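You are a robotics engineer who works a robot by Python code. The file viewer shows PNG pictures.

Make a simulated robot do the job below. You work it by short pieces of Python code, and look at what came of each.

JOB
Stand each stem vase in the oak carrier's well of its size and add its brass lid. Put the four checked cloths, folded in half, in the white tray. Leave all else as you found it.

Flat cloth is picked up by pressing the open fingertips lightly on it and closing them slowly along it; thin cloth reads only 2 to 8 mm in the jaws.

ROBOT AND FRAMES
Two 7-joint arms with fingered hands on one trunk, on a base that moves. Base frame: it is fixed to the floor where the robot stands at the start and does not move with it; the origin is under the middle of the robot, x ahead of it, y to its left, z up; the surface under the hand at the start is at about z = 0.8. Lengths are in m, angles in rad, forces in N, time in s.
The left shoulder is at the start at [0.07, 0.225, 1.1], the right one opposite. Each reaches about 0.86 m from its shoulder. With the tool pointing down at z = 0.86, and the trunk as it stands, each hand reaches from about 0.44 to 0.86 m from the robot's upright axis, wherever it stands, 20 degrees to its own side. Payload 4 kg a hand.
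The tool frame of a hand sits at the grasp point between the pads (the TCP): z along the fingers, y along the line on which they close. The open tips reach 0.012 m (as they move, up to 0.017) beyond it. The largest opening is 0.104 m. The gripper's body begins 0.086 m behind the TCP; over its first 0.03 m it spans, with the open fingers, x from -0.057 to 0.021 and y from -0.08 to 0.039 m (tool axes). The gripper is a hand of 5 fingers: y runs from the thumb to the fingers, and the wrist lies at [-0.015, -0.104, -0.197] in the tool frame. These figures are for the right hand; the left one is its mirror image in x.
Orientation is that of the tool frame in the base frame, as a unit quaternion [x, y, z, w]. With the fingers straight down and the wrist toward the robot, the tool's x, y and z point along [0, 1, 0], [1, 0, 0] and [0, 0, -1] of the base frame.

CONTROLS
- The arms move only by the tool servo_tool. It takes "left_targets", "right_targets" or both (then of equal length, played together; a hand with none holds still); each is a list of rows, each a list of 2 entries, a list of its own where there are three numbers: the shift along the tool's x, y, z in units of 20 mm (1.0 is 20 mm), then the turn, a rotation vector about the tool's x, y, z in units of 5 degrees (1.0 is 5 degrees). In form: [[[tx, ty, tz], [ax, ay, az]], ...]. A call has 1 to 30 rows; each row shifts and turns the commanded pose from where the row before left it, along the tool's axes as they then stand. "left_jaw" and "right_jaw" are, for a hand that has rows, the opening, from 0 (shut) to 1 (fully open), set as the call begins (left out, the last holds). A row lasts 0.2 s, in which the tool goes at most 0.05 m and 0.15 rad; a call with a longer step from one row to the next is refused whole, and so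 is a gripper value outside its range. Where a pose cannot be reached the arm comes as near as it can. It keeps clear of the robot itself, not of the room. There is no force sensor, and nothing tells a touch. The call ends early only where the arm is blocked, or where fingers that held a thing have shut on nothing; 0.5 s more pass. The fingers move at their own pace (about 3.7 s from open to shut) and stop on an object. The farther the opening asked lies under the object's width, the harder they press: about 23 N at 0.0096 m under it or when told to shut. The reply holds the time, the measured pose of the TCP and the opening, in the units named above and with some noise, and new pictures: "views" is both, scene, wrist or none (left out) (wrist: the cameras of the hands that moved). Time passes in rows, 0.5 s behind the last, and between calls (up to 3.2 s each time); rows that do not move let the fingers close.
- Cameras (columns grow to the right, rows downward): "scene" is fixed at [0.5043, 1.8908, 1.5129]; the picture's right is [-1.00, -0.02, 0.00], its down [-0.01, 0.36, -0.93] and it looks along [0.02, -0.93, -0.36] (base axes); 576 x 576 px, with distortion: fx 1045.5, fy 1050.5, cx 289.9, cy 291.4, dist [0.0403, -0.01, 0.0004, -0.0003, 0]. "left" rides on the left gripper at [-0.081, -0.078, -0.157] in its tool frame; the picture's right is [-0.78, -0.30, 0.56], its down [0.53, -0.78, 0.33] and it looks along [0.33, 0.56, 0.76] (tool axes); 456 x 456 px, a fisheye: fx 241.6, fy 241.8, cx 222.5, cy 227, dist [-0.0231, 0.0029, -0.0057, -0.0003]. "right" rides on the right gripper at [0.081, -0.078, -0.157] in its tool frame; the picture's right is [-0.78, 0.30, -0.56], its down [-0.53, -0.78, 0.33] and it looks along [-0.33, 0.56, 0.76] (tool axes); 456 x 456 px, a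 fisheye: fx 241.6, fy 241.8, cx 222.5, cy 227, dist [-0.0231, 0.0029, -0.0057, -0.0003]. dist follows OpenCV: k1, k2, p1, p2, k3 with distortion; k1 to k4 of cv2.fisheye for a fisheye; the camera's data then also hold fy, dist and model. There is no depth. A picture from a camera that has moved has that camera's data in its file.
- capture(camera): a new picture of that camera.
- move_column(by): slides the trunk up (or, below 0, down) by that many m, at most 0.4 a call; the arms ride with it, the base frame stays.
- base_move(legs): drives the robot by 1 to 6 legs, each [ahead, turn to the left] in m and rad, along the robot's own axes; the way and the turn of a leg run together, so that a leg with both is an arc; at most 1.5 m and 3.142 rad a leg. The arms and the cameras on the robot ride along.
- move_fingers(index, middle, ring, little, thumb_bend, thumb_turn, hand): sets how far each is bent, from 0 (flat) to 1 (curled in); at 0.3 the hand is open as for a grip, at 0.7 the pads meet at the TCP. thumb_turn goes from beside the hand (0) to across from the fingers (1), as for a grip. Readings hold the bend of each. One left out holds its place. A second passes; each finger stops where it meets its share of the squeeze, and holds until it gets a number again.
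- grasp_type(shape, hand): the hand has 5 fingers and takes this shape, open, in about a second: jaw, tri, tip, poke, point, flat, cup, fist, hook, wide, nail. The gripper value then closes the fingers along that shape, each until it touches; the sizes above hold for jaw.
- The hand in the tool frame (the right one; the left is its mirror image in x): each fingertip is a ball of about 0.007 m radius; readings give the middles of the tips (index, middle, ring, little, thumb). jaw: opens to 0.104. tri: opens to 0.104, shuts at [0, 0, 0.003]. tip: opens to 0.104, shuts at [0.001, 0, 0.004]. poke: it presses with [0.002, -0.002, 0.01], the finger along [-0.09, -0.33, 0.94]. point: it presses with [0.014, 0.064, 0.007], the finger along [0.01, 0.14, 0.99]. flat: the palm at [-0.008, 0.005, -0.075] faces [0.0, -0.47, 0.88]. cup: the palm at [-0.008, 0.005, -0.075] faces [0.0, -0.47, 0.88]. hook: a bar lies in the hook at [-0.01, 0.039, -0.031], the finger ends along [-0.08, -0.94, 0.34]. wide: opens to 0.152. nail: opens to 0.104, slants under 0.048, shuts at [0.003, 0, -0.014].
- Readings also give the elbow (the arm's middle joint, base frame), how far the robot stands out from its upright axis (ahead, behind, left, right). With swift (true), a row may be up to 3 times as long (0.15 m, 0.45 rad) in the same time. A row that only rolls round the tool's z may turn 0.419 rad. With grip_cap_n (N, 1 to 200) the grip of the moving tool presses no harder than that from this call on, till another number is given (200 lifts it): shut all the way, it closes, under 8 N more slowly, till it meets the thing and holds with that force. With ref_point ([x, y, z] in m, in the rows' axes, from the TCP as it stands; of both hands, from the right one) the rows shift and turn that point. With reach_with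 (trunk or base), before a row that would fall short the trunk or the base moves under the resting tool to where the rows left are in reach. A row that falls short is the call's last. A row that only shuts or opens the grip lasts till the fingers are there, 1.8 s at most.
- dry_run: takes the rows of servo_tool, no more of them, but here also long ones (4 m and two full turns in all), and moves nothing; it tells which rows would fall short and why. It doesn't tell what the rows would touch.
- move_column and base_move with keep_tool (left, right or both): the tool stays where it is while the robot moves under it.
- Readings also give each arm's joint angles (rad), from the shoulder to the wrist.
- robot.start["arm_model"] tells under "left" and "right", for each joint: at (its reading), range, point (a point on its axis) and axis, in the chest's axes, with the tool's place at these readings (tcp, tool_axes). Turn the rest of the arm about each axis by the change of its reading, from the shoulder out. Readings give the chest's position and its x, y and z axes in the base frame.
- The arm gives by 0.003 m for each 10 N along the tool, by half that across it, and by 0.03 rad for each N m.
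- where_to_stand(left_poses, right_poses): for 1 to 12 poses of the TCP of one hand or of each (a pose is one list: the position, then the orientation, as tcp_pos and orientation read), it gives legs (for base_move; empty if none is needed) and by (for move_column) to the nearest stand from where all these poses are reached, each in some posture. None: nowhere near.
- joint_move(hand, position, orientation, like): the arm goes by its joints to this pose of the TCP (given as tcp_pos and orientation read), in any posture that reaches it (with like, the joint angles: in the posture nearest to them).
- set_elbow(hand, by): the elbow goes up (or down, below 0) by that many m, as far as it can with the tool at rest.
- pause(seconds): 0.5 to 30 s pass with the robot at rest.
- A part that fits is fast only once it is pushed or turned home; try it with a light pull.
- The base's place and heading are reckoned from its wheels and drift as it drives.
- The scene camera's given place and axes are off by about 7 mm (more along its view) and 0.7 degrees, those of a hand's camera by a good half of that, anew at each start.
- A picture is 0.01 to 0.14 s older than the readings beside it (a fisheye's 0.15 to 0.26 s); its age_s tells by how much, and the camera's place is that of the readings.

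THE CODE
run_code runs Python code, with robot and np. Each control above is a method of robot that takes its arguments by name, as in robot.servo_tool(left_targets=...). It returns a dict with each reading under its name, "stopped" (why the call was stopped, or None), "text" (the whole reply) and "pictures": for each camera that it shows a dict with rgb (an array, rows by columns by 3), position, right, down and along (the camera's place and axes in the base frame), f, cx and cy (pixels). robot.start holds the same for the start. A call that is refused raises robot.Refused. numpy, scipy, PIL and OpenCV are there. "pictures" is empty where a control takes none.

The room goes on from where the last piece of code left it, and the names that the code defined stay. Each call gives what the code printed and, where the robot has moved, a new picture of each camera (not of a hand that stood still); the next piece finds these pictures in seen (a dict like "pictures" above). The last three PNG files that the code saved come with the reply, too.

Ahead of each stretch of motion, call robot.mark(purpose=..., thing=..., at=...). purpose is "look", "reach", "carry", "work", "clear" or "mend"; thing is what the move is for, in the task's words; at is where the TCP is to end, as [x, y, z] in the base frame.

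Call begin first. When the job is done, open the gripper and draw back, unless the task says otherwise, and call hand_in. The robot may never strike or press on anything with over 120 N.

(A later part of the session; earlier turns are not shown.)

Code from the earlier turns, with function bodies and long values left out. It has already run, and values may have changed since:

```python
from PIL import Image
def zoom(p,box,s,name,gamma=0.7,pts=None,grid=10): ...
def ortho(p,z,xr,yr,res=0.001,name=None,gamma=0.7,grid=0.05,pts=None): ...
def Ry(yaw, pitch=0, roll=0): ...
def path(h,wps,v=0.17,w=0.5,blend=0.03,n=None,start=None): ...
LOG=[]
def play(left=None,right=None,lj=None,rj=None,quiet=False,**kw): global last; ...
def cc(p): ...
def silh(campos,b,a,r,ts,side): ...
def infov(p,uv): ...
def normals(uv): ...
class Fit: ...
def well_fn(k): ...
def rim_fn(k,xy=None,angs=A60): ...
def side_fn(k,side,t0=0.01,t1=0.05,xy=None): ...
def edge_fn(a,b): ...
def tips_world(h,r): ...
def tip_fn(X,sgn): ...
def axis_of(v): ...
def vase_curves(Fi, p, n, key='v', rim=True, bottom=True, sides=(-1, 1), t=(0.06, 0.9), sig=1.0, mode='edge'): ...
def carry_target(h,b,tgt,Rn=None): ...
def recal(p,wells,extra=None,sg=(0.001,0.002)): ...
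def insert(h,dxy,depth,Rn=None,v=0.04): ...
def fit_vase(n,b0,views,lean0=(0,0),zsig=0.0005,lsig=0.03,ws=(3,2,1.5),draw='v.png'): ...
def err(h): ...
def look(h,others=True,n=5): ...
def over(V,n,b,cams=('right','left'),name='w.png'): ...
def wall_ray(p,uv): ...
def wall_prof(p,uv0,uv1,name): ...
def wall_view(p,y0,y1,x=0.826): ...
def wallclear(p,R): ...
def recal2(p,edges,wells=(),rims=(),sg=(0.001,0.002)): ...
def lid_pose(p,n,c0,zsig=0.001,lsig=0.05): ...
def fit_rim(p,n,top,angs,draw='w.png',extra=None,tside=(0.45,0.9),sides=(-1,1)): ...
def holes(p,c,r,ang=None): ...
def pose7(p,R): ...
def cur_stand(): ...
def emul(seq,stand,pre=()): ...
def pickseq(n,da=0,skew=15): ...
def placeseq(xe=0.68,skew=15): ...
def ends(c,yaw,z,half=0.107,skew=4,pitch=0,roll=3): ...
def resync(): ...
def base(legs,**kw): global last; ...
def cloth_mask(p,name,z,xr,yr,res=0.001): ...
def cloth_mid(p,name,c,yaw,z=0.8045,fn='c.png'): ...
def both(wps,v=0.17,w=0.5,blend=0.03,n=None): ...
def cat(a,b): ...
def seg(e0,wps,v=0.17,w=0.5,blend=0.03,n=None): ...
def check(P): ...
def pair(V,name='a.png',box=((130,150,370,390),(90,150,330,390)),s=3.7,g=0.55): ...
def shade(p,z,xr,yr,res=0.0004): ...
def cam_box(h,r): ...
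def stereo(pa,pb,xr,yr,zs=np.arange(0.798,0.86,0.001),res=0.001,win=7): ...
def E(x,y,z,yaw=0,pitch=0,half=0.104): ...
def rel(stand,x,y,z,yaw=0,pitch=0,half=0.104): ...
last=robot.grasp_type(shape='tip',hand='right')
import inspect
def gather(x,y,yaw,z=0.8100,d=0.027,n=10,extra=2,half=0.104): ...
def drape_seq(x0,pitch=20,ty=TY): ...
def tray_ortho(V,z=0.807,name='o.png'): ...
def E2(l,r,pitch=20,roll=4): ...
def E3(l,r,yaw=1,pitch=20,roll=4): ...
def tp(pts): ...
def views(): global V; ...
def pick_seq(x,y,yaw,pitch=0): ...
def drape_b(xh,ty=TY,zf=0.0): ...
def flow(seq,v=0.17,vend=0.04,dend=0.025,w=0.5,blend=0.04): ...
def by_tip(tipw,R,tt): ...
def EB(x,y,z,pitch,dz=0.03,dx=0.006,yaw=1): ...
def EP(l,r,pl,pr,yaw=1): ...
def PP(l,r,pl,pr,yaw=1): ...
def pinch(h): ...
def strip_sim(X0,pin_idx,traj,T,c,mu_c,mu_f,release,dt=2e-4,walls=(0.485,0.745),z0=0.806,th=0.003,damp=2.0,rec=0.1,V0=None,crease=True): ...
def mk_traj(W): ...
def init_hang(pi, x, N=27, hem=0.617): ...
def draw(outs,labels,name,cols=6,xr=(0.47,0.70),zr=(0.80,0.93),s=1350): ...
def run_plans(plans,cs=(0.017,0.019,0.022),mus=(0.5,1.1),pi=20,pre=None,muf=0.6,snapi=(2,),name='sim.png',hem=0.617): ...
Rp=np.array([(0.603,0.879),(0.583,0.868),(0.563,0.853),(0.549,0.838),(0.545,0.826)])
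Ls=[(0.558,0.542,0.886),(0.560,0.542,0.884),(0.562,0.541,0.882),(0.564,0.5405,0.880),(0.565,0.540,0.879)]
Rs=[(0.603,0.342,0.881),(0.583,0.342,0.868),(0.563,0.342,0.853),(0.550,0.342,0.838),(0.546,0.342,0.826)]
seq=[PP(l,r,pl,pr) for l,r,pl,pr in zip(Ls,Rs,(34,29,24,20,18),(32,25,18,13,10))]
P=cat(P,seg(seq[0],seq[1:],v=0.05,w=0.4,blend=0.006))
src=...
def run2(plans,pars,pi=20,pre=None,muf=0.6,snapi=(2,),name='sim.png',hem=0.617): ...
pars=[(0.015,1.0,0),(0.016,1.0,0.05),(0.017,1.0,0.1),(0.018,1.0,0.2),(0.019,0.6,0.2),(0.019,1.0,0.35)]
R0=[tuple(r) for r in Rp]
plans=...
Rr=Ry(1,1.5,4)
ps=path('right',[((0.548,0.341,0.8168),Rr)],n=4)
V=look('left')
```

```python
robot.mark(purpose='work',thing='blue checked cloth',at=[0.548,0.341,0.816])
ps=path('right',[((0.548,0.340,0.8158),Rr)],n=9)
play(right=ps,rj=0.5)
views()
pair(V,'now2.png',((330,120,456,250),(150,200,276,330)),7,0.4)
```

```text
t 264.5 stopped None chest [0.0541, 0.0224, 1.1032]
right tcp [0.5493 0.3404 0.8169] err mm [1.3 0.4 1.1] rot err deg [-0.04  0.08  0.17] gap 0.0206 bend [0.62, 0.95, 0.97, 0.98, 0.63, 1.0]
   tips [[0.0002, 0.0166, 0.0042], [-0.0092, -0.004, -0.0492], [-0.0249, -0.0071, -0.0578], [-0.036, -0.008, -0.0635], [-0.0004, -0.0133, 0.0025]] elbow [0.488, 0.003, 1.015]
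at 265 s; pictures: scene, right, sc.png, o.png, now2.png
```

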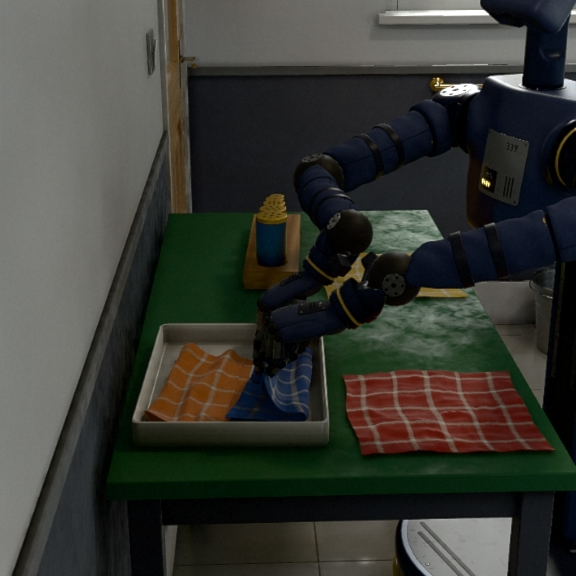

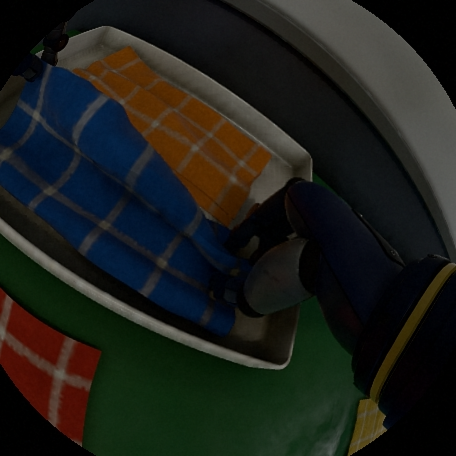

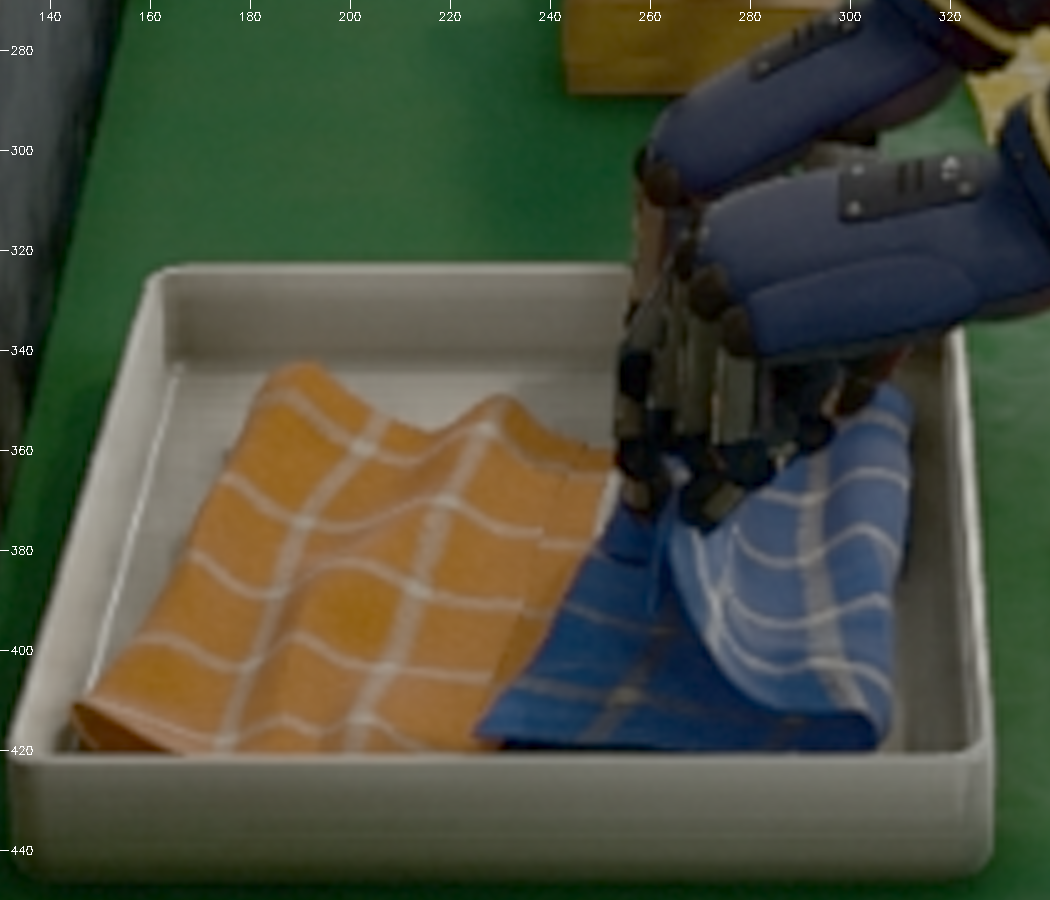

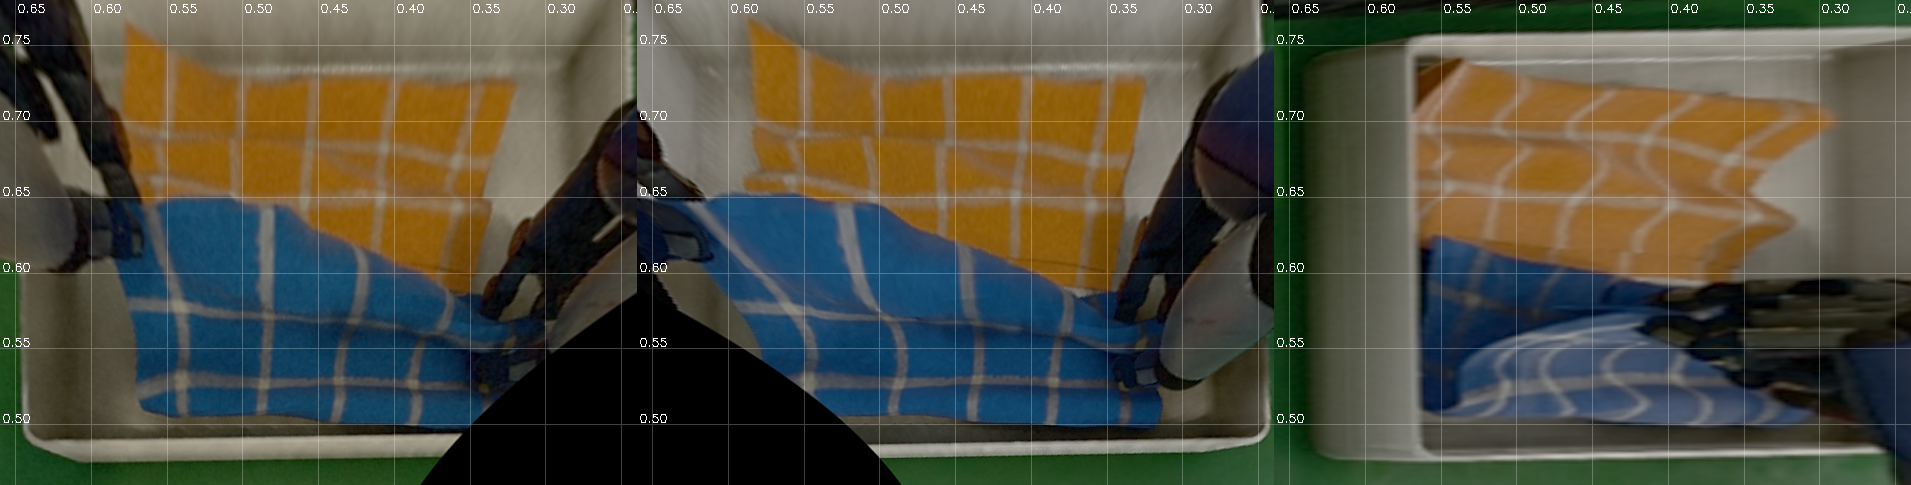

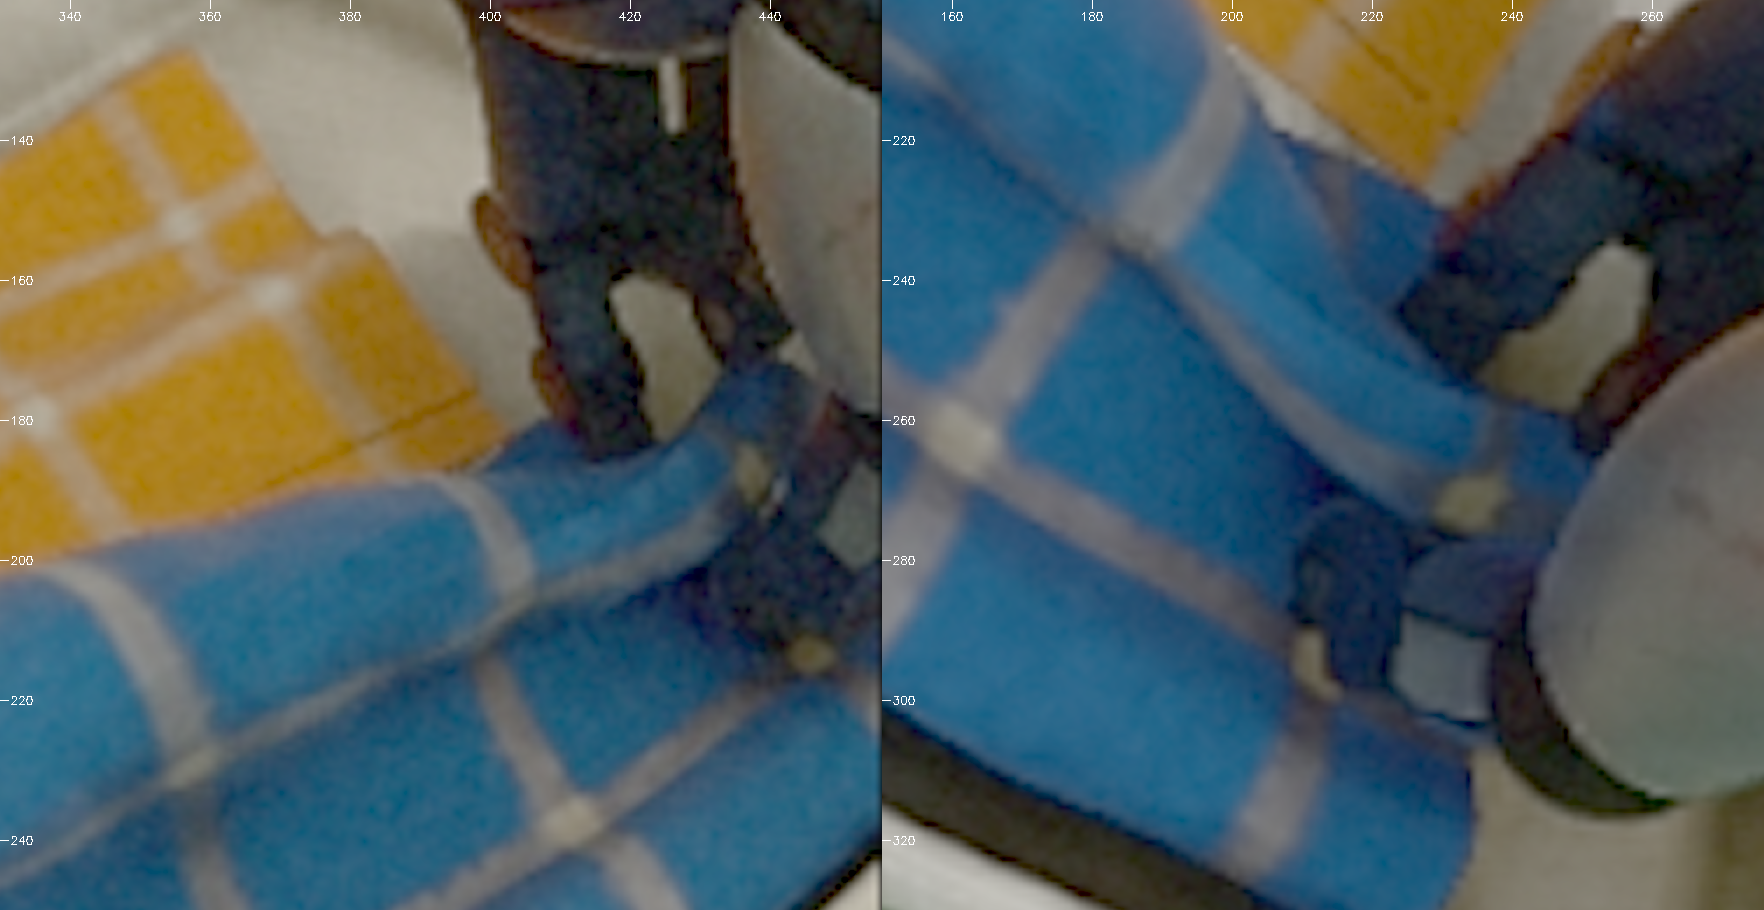

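```python
print(last['text'])
print([ (L['clock'],L['right_finger_gap']) for L in LOG[-6:]])
r=robot.capture(camera='right');print(r['text'])
```

```text
clock: 264.5
left_tcp_pos: [0.5508, 0.5448, 0.8755]
left_orientation: [0.696, 0.699, 0.087, 0.136]
left_finger_gap: 0.0127
left_shape: tip
left_bend: [0.59, 1.0, 1.0, 1.0, 0.7, 1.0]
left_fingertips: [[-0.0036, 0.0213, 0.0039], [0.0083, -0.0029, -0.0591], [0.0247, -0.0049, -0.0664], [0.0379, -0.005, -0.0709], [-0.0035, 0.0076, 0.0]]
left_joint angles: [1.73, 0.986, -2.033, 1.538, 1.569, -0.283, 0.204]
left_elbow: [0.095, 0.579, 1.126]
right_tcp_pos: [0.5493, 0.3404, 0.8169]
right_orientation: [0.699, 0.714, 0.033, -0.016]
right_finger_gap: 0.0206
right_shape: tip
right_bend: [0.62, 0.95, 0.97, 0.98, 0.63, 1.0]
right_fingertips: [[0.0002, 0.0166, 0.0042], [-0.0092, -0.004, -0.0492], [-0.0249, -0.0071, -0.0578], [-0.036, -0.008, -0.0635], [-0.0004, -0.0133, 0.0025]]
right_joint angles: [1.295, -0.026, -1.51, 1.344, 0.616, -1.639, 1.763]
right_elbow: [0.488, 0.003, 1.015]
right joints allow a turn about the tool's z of: [0.873, -2.793]
trunk travel left (down, up): [-0.599, 0.341]
robot x, y, heading: [0.0552, 0.0217, 0.423]
stands out: [0.7, 0.27, 0.56, 0.31]
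chest position: [0.0541, 0.0224, 1.1032]
chest axes: [[0.9114, 0.4114, 0.0003], [-0.4114, 0.9114, -0.0001], [-0.0003, 0.0, 1.0]]
[(251.9, 0.0048), (253.7, 0.0048), (256.4, 0.0046), (260.2, 0.0046), (261.5, 0.0046), (264.5, 0.0206)]
taken
at 265 s; pictures: none, as the robot has not moved
```

```python
cs_=cur_stand()
def pre_up(): return [E3((0.56,0.54,0.95),(0.56,0.34,0.92),1,10),E3((0.52,0.5,1.07),(0.52,0.3,1.04),1,10),E3((0.42,0.34,1.07),(0.42,0.135,1.04),1,0)]
def lay_flat(x0,yc,yaw,pt):
    a=np.radians(yaw);o=[]
    for d,z,p in[(0,1.04,pt),(0.06,1.0,pt),(0.17,0.89,0)]:
        e=E(x0+d*np.cos(a),yc+d*np.sin(a),z,yaw,p);e['right']=(e['right'][0]-[0,0,0.03],e['right'][1]);o.append(e)
    return o
for x0 in(0.25,0.28,0.31):
    for yaw in(0,10):
        for pt in(-25,-10):
            print(x0,yaw,pt,emul(pre_up()+lay_flat(x0,0.225,yaw,pt),cs_)[:200])
for x in(0.36,0.39): print(x,emul(pre_up()+[E(x,0.23,0.87,0,0),E(x,0.23,0.811,0,0)],cs_)[:200])
```

```text
0.25 0 -25 OK
0.25 0 -10 right hand would fall short: row 4, 5 (row 4: the arm would meet the robot's body; short by 0.035 m and 0.035 rad; another posture of the arm reaches the last pose; with 
0.25 10 -25 OK
0.25 10 -10 left hand would fall short: row 4, 5 (row 4: joint 4 at its end (1 is at the shoulder); short by 0.031 m and 0.035 rad; another posture of the arm reaches the last pose;  | right hand would fall short
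0.28 0 -25 OK
0.28 0 -10 OK
0.28 10 -25 OK
0.28 10 -10 OK
0.31 0 -25 OK
0.31 0 -10 OK
0.31 10 -25 OK
0.31 10 -10 OK
0.36 OK
0.39 OK
at 265 s; pictures: scene
```

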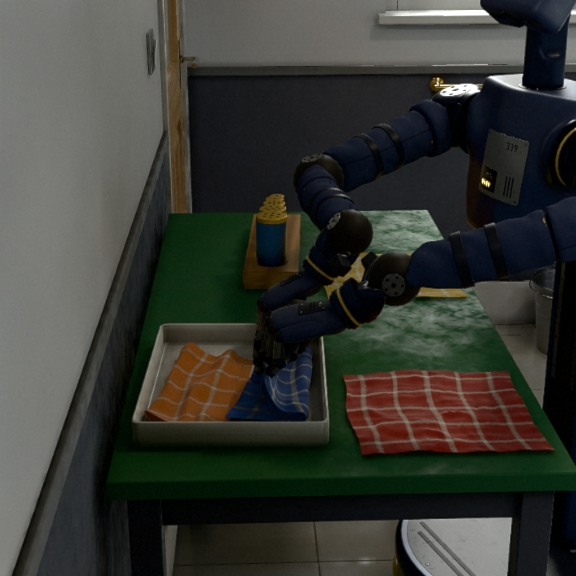

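```python
robot.mark(purpose='mend',thing='blue checked cloth',at=[0.552,0.341,0.829])
ps=path('right',[((0.551,0.341,0.829),Rr)],n=3)
play(right=ps,rj=0.22)
play(right=[ps[-1]]*4,rj=0,grip_cap_n=20)
V=look('left');pair(V,'now2.png',((330,120,456,250),(150,200,276,330)),7,0.4)
```

```text
t 265.5 stopped None chest [0.0545, 0.0227, 1.1036]
right tcp [0.5521 0.3408 0.8277] err mm [ 1.1 -0.2 -1.3] rot err deg [-0.13  0.16  0.17] gap 0.0244 bend [0.61, 0.93, 0.95, 0.96, 0.61, 1.0]
   tips [[0.0004, 0.0182, 0.004], [-0.0091, -0.0045, -0.0483], [-0.0251, -0.0066, -0.0555], [-0.0376, -0.009, -0.0622], [0.0004, -0.0181, 0.003]] elbow [0.491, 0.003, 1.024]
t 268.2 stopped None chest [0.0545, 0.0227, 1.1036]
right tcp [0.5522 0.3409 0.8277] err mm [ 1.2 -0.1 -1.3] rot err deg [-0.13  0.16  0.17] gap 0.0 bend [0.66, 1.0, 1.0, 1.0, 0.7, 1.0]
   tips [[0.0011, 0.0075, 0.0055], [-0.0093, -0.004, -0.0576], [-0.0236, -0.0062, -0.0638], [-0.0364, -0.0063, -0.0698], [0.0, -0.0067, 0.0037]] elbow [0.491, 0.003, 1.024]
at 268 s; pictures: scene, right, now2.png
```

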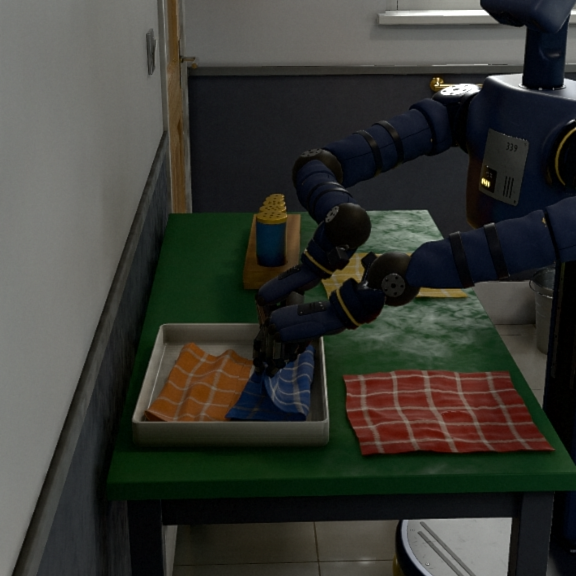

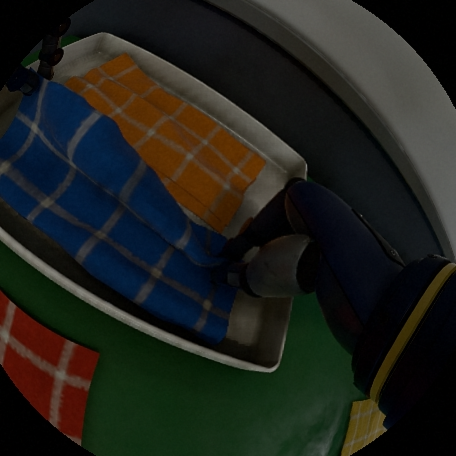

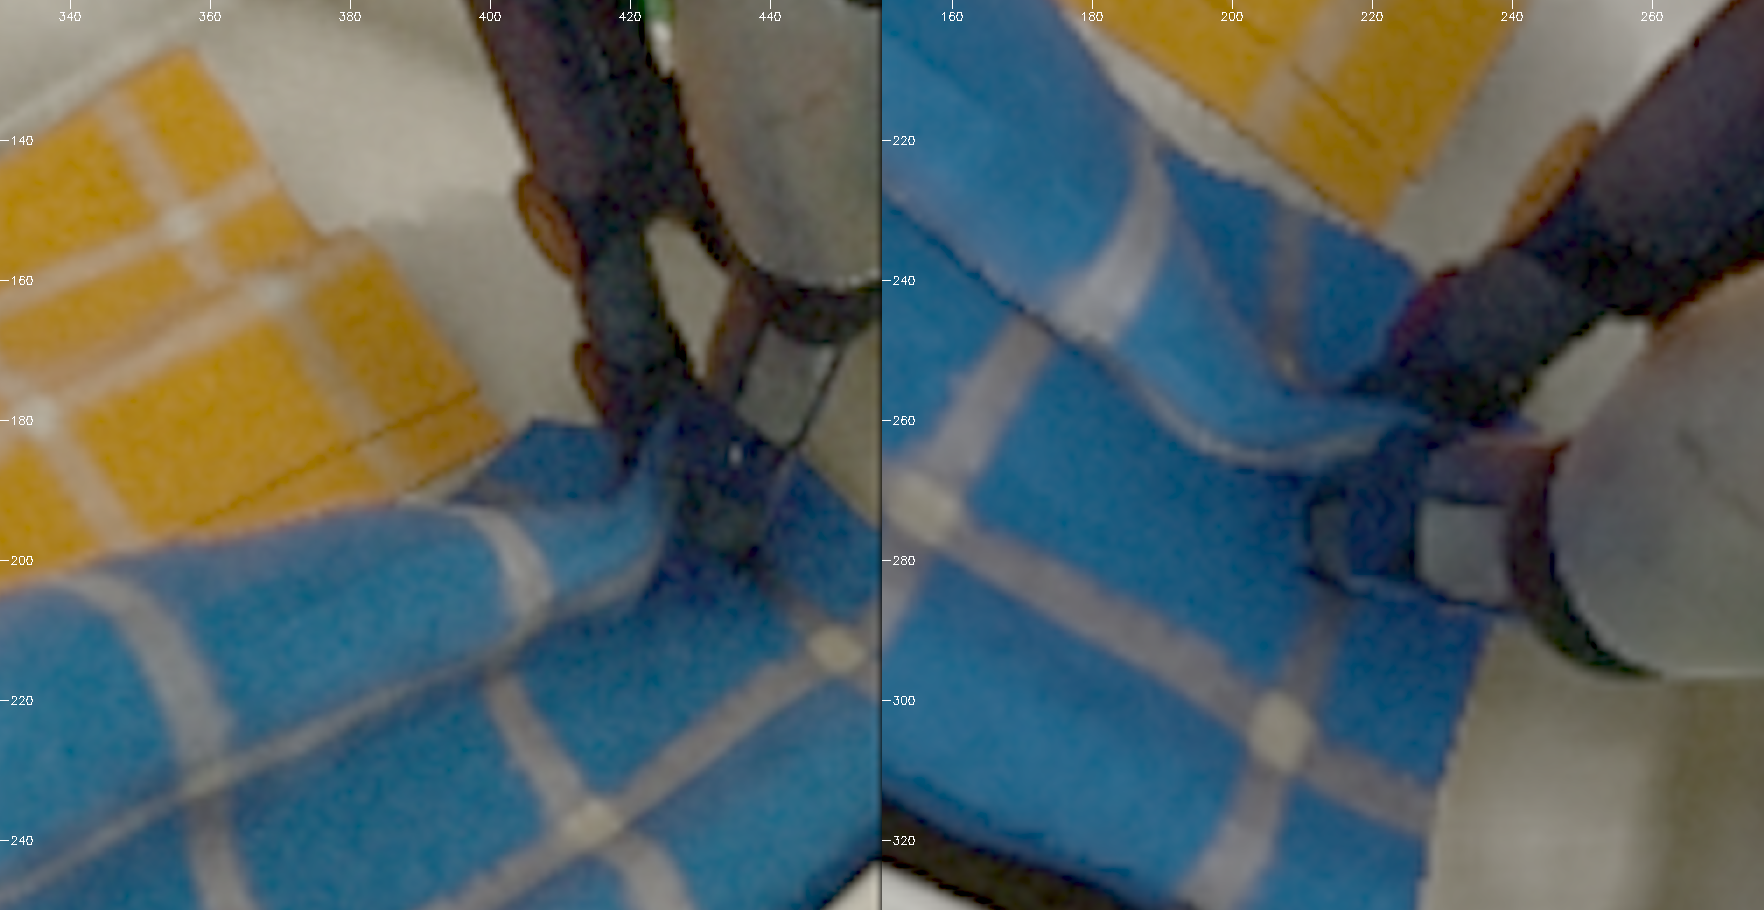

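```python
robot.mark(purpose='mend',thing='blue checked cloth',at=[0.53,0.54,0.93])
seq=[PP((0.555,0.543,0.90),(0.551,0.341,0.86),12,3),PP((0.54,0.543,0.94),(0.54,0.341,0.905),6,4)]
P=flow(seq,v=0.08,vend=0.05)
if check(P): play(**P)
V=look('left',n=3);pair(V,'now2.png',((200,90,456,360),(0,90,256,360)),3.5,0.45)
```

```text
t 270.0 stopped None chest [0.0546, 0.0229, 1.1036]
left tcp [0.5254 0.5481 0.9389] err mm [ 0.   1.7 -1.3] rot err deg [-0.11  0.03  0.01] gap 0.0127 bend [0.59, 1.0, 1.0, 1.0, 0.7, 1.0]
   tips [[-0.0036, 0.0213, 0.0039], [0.0083, -0.0029, -0.0591], [0.0247, -0.0049, -0.0664], [0.0379, -0.005, -0.0709], [-0.0035, 0.0076, 0.0]] elbow [0.092, 0.576, 1.158]
right tcp [0.5407 0.3403 0.9086] err mm [ 1.4  0.2 -0.9] rot err deg [-0.15  0.06  0.16] gap 0.0 bend [0.66, 1.0, 1.0, 1.0, 0.7, 1.0]
   tips [[0.0011, 0.0075, 0.0055], [-0.0088, -0.003, -0.0586], [-0.0254, -0.0039, -0.0661], [-0.0364, -0.0063, -0.0698], [0.0, -0.0067, 0.0037]] elbow [0.498, 0.008, 1.077]
at 270 s; pictures: scene, right, left, now2.png
```

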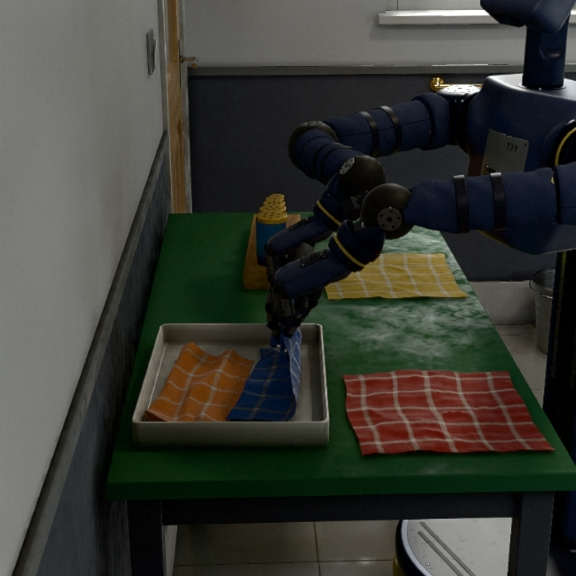

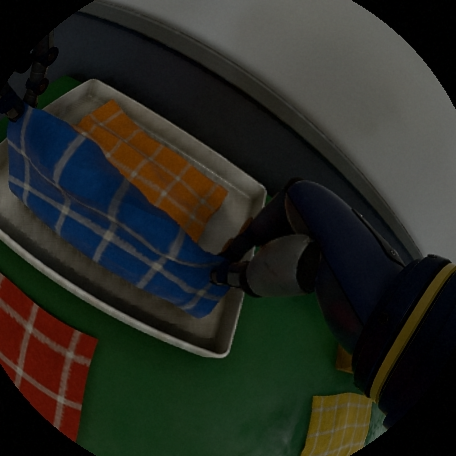

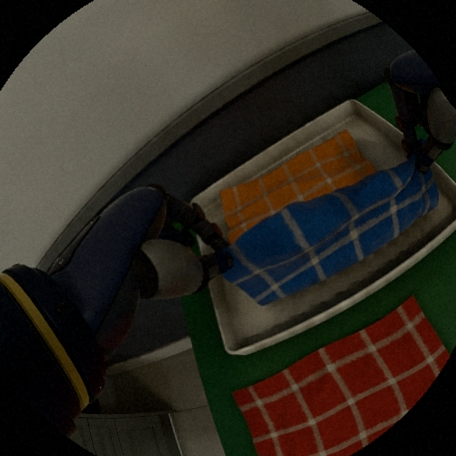

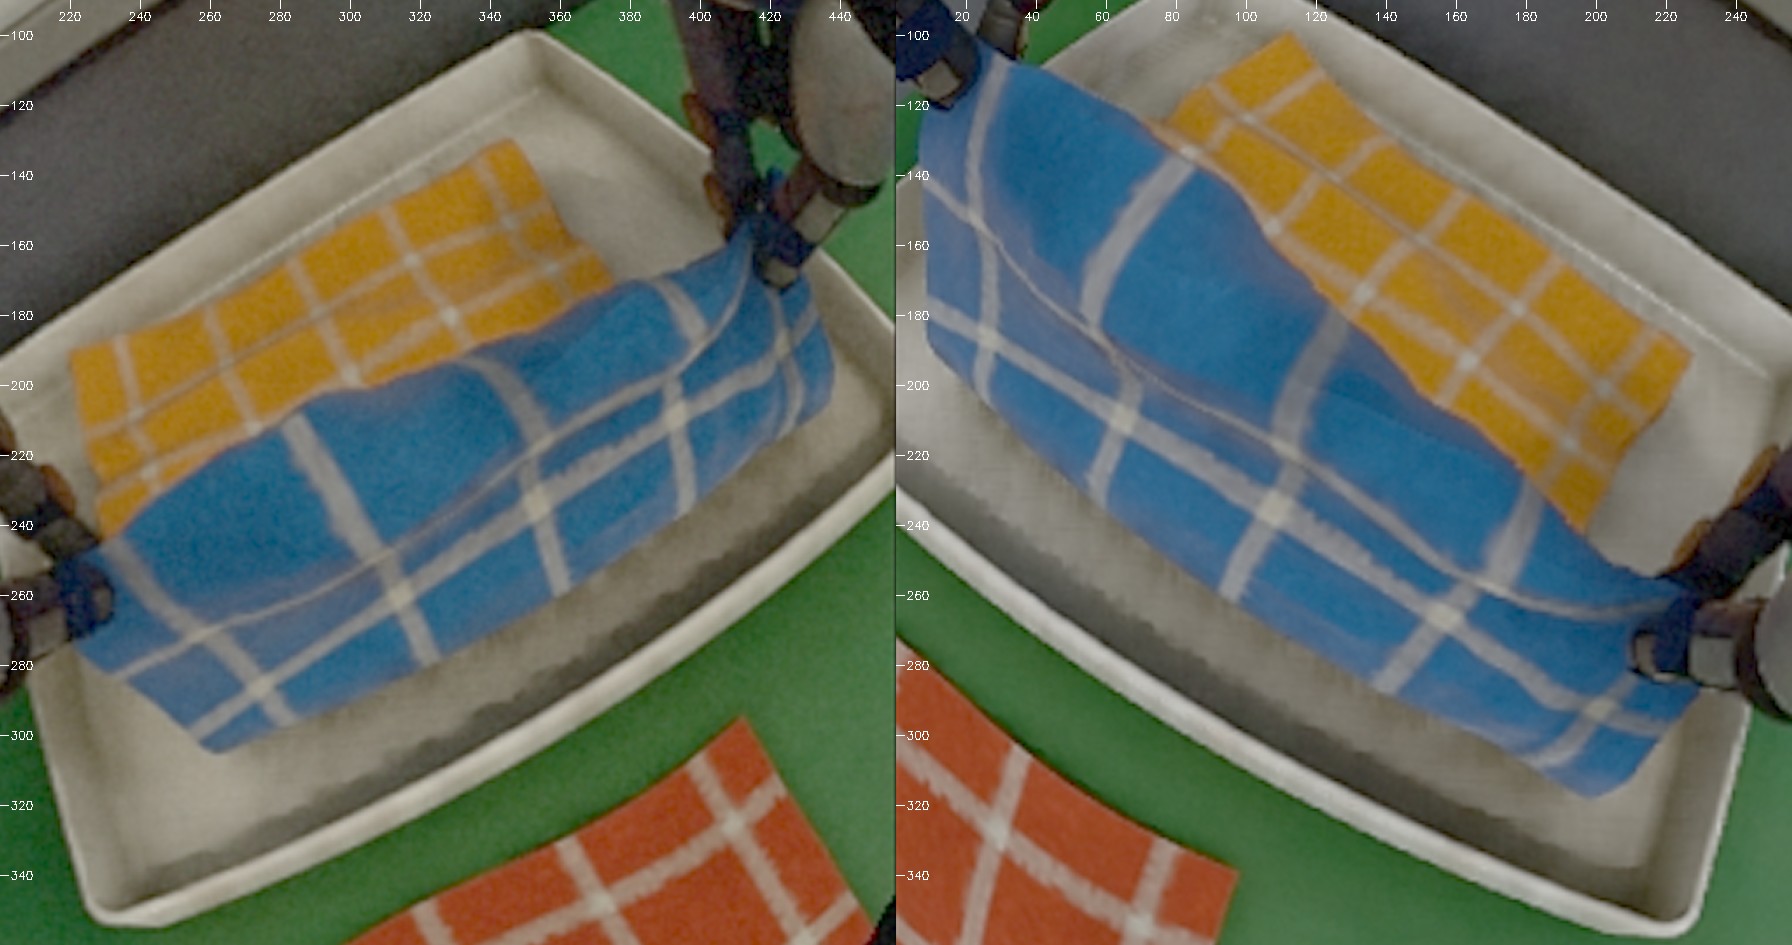

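```python
robot.mark(purpose='mend',thing='blue checked cloth',at=[0.41,0.33,0.915])
def PB(x,y,z,p,dz=0.038,dx=0.0): return PP((x+dx,y+0.101,z),(x,y-0.101,z-dz),p,p)
seq=[PB(0.535,0.44,1.06,4),PB(0.46,0.36,1.08,0),PB(0.33,0.24,1.07,-10),PB(0.255,0.226,1.05,-22,dx=0.01),PB(0.275,0.226,1.02,-18,dx=0.01),PB(0.325,0.226,0.992,-8,dx=0.01),PB(0.41,0.226,0.918,6,dx=0.01)]
P=flow(seq,v=0.15,vend=0.04,blend=0.03);print(len(P['left']),check(P))
```

```text
25 True
at 270 s; pictures: scene
```

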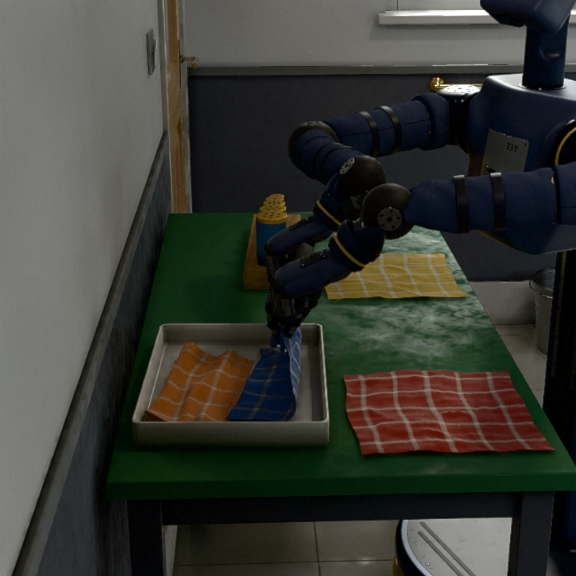

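```python
play(**P)
def tviews(xr=(0.18,0.56),yr=(0.04,0.42),sb=(290,250,520,390)):
    global V
    V=look('left',n=5)
    Image.fromarray(np.hstack([ortho(cc(V[k]),0.803,xr,yr,0.0006,None,0.5) for k in('left','right','scene')])).save('o.png')
    zoom(V['scene'],sb,6,'sc.png',0.5,grid=20)
    pair(V,'now.png',((170,100,456,400),(0,100,286,400)),3.2,0.45)
tviews()
```

```text
t 275.7 stopped None chest [0.0545, 0.0227, 1.1049]
left tcp [0.4055 0.3319 0.9174] err mm [ 0.1  1.5 -0.8] rot err deg [-0.27  0.2   0.  ] gap 0.0127 bend [0.59, 1.0, 1.0, 1.0, 0.7, 1.0]
   tips [[-0.0036, 0.0213, 0.0039], [0.0083, -0.0029, -0.0591], [0.0247, -0.0049, -0.0664], [0.0379, -0.005, -0.0709], [-0.0035, 0.0076, 0.0]] elbow [0.072, 0.576, 1.175]
right tcp [0.4106 0.1243 0.8838] err mm [ 1.5  0.2 -0.7] rot err deg [-0.16 -0.21  0.15] gap 0.0 bend [0.66, 1.0, 1.0, 1.0, 0.7, 1.0]
   tips [[0.0011, 0.0075, 0.0055], [-0.0088, -0.003, -0.0586], [-0.0254, -0.0039, -0.0661], [-0.0364, -0.0063, -0.0698], [0.0, -0.0067, 0.0037]] elbow [0.5, -0.059, 1.234]
at 276 s; pictures: scene, right, left, o.png, sc.png, now.png
```

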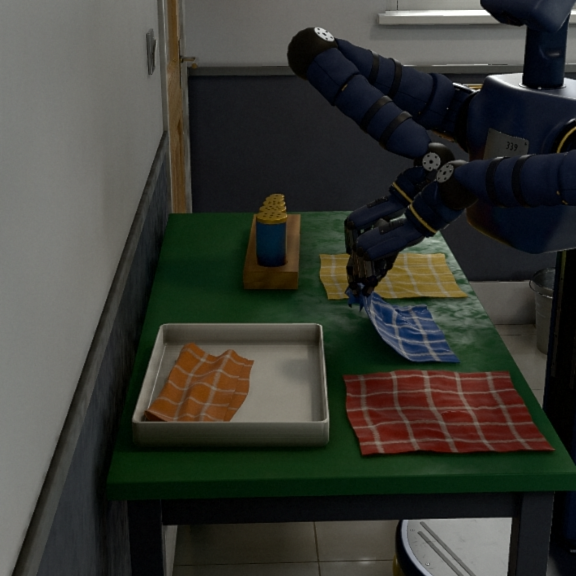

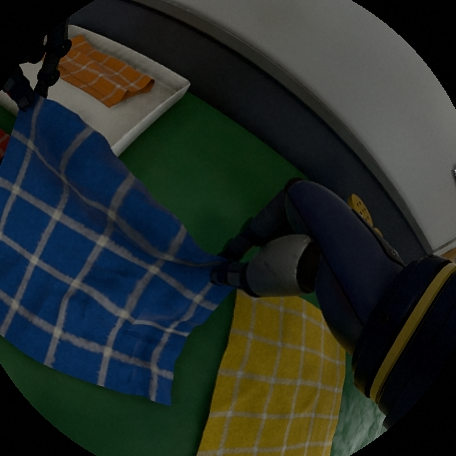

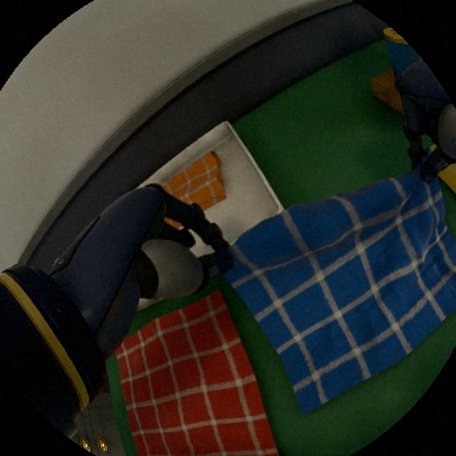

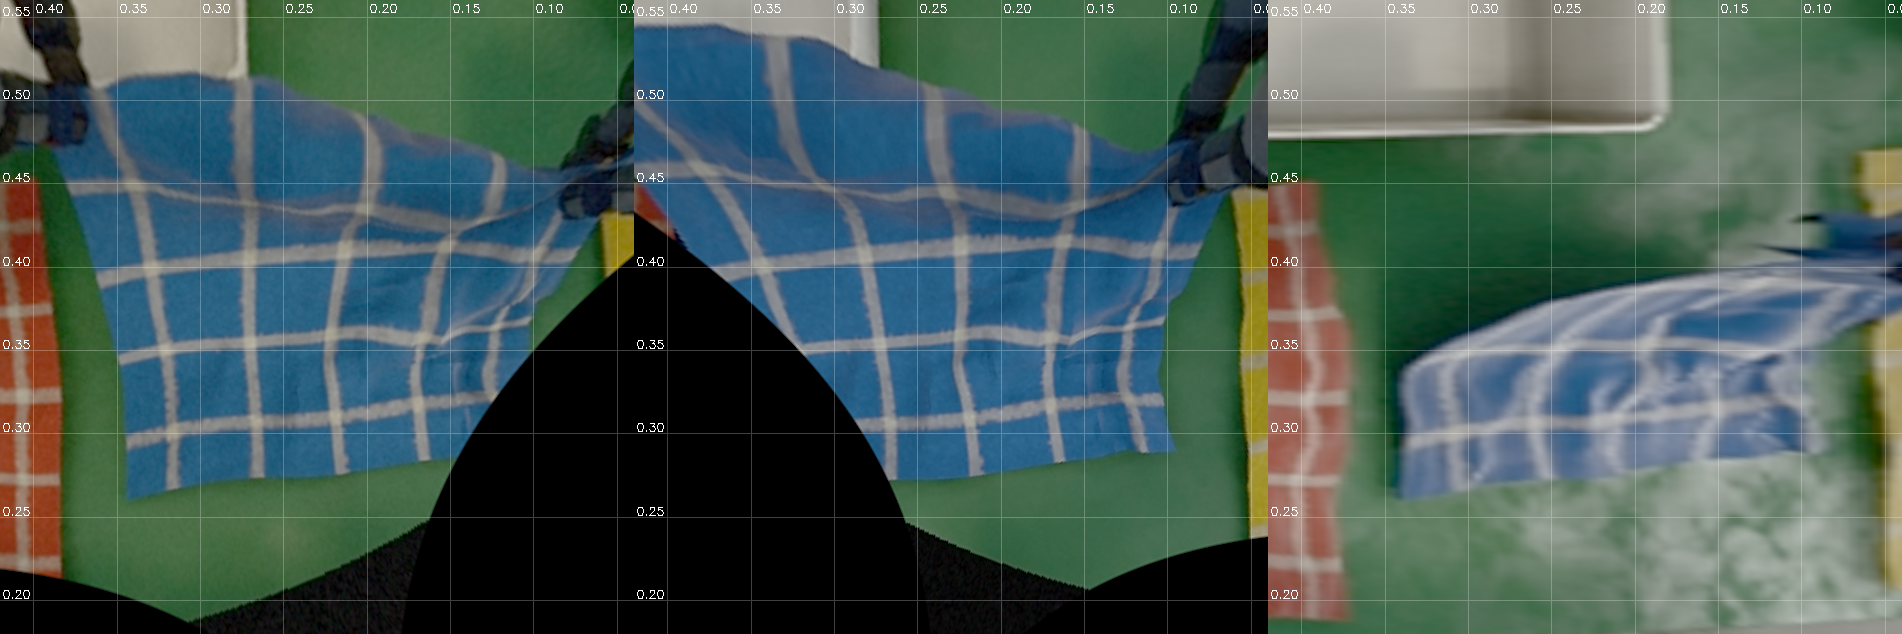

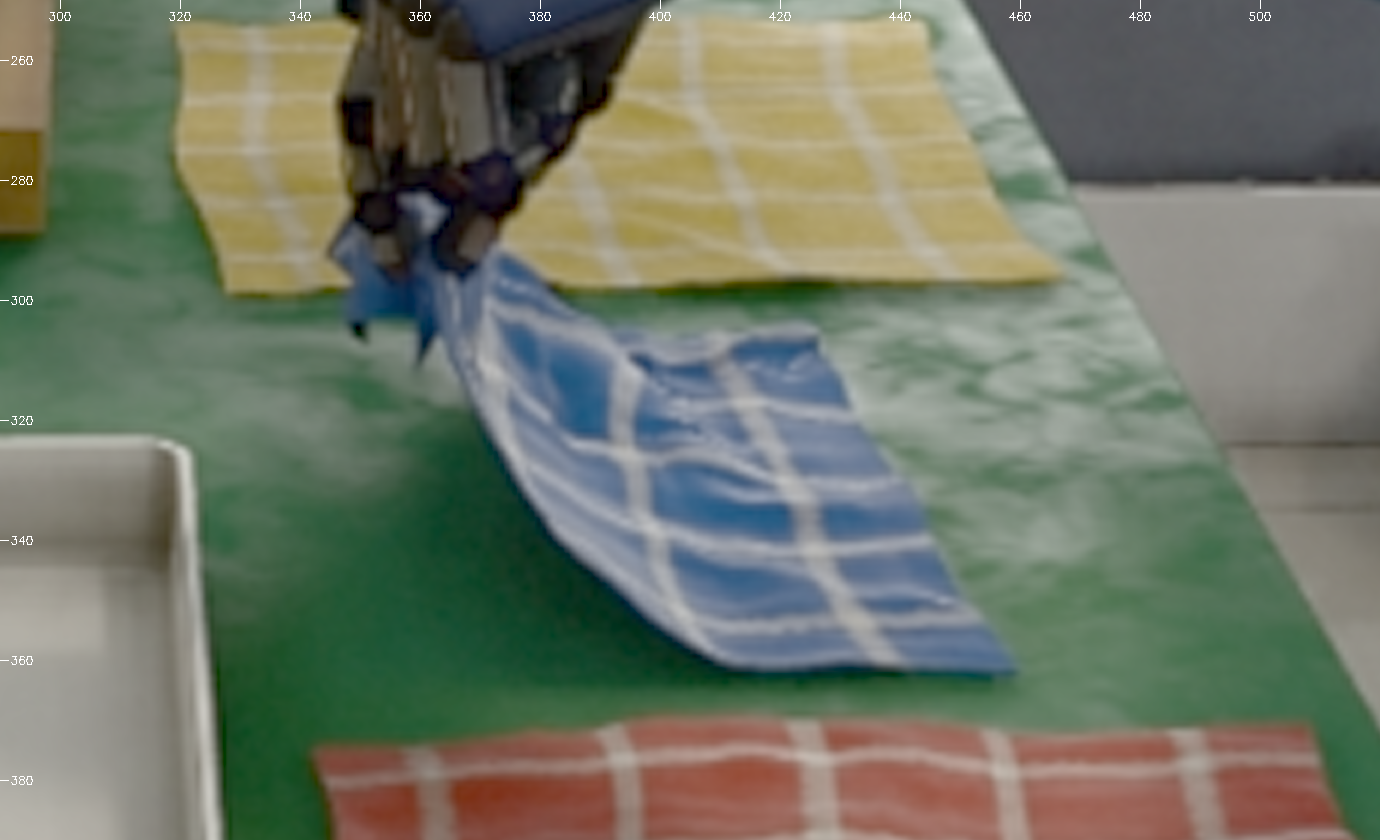

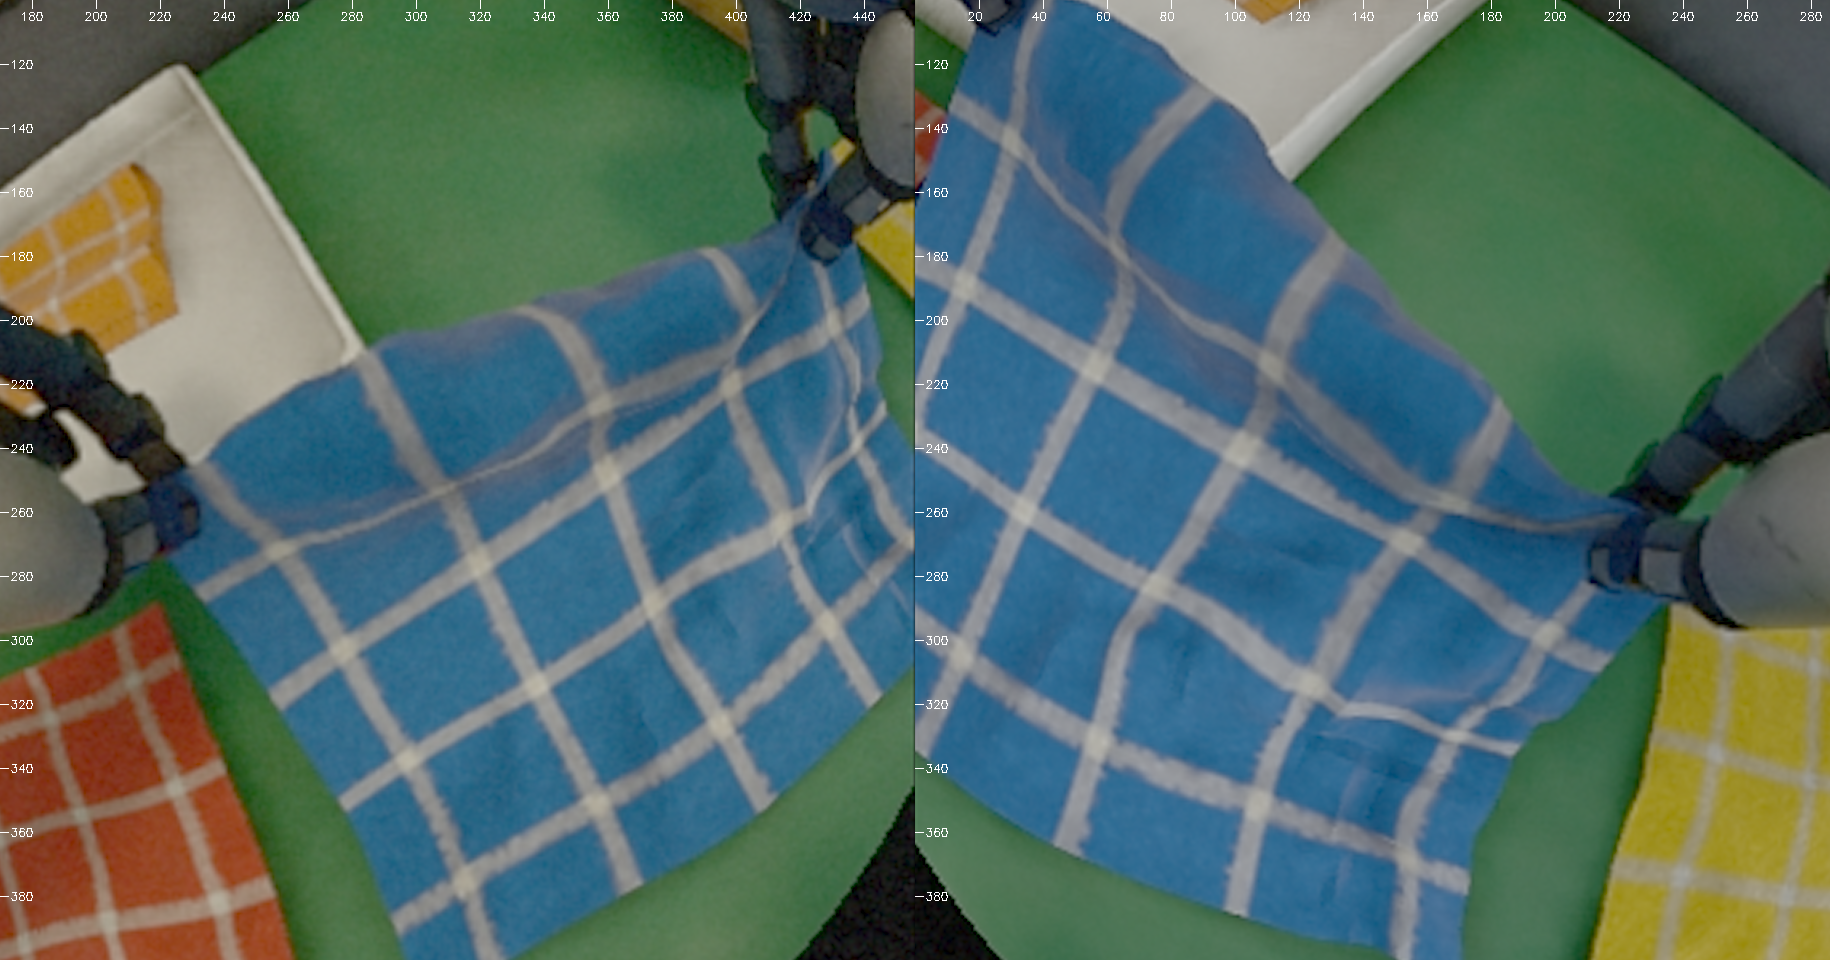

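```python
robot.mark(purpose='mend',thing='blue checked cloth',at=[0.352,0.126,0.822])
Ls=[(0.416,0.326,0.90),(0.41,0.325,0.885),(0.404,0.324,0.868),(0.40,0.323,0.858)]
Rs=[(0.39,0.125,0.869),(0.368,0.125,0.852),(0.354,0.125,0.833),(0.349,0.125,0.818)]
seq=[PP(l,r,pl,pr) for l,r,pl,pr in zip(Ls,Rs,(5,4,3,2),(3,0,-2,-3))]
P=both(seq,v=0.06,w=0.4,blend=0.006);print(len(P['left']))
if check(P): play(**P)
tviews()
```

```text
10
t 278.2 stopped None chest [0.0546, 0.0226, 1.1033]
left tcp [0.3852 0.3281 0.8578] err mm [-0.2  1.7 -1.4] rot err deg [0.01 0.01 0.12] gap 0.0127 bend [0.59, 1.0, 1.0, 1.0, 0.7, 1.0]
   tips [[-0.0036, 0.0213, 0.0039], [0.0083, -0.0029, -0.0591], [0.0247, -0.0049, -0.0664], [0.0379, -0.005, -0.0709], [-0.0035, 0.0076, 0.0]] elbow [0.083, 0.578, 1.152]
right tcp [0.3503 0.1243 0.8224] err mm [ 1.4  0.2 -0.2] rot err deg [-0.24 -0.28 -0.01] gap 0.0 bend [0.66, 1.0, 1.0, 1.0, 0.7, 1.0]
   tips [[0.0011, 0.0075, 0.0055], [-0.0088, -0.003, -0.0586], [-0.0254, -0.0039, -0.0661], [-0.0364, -0.0063, -0.0698], [0.0, -0.0057, 0.0039]] elbow [0.511, -0.025, 1.152]
at 278 s; pictures: scene, right, left, o.png, sc.png, now.png
```

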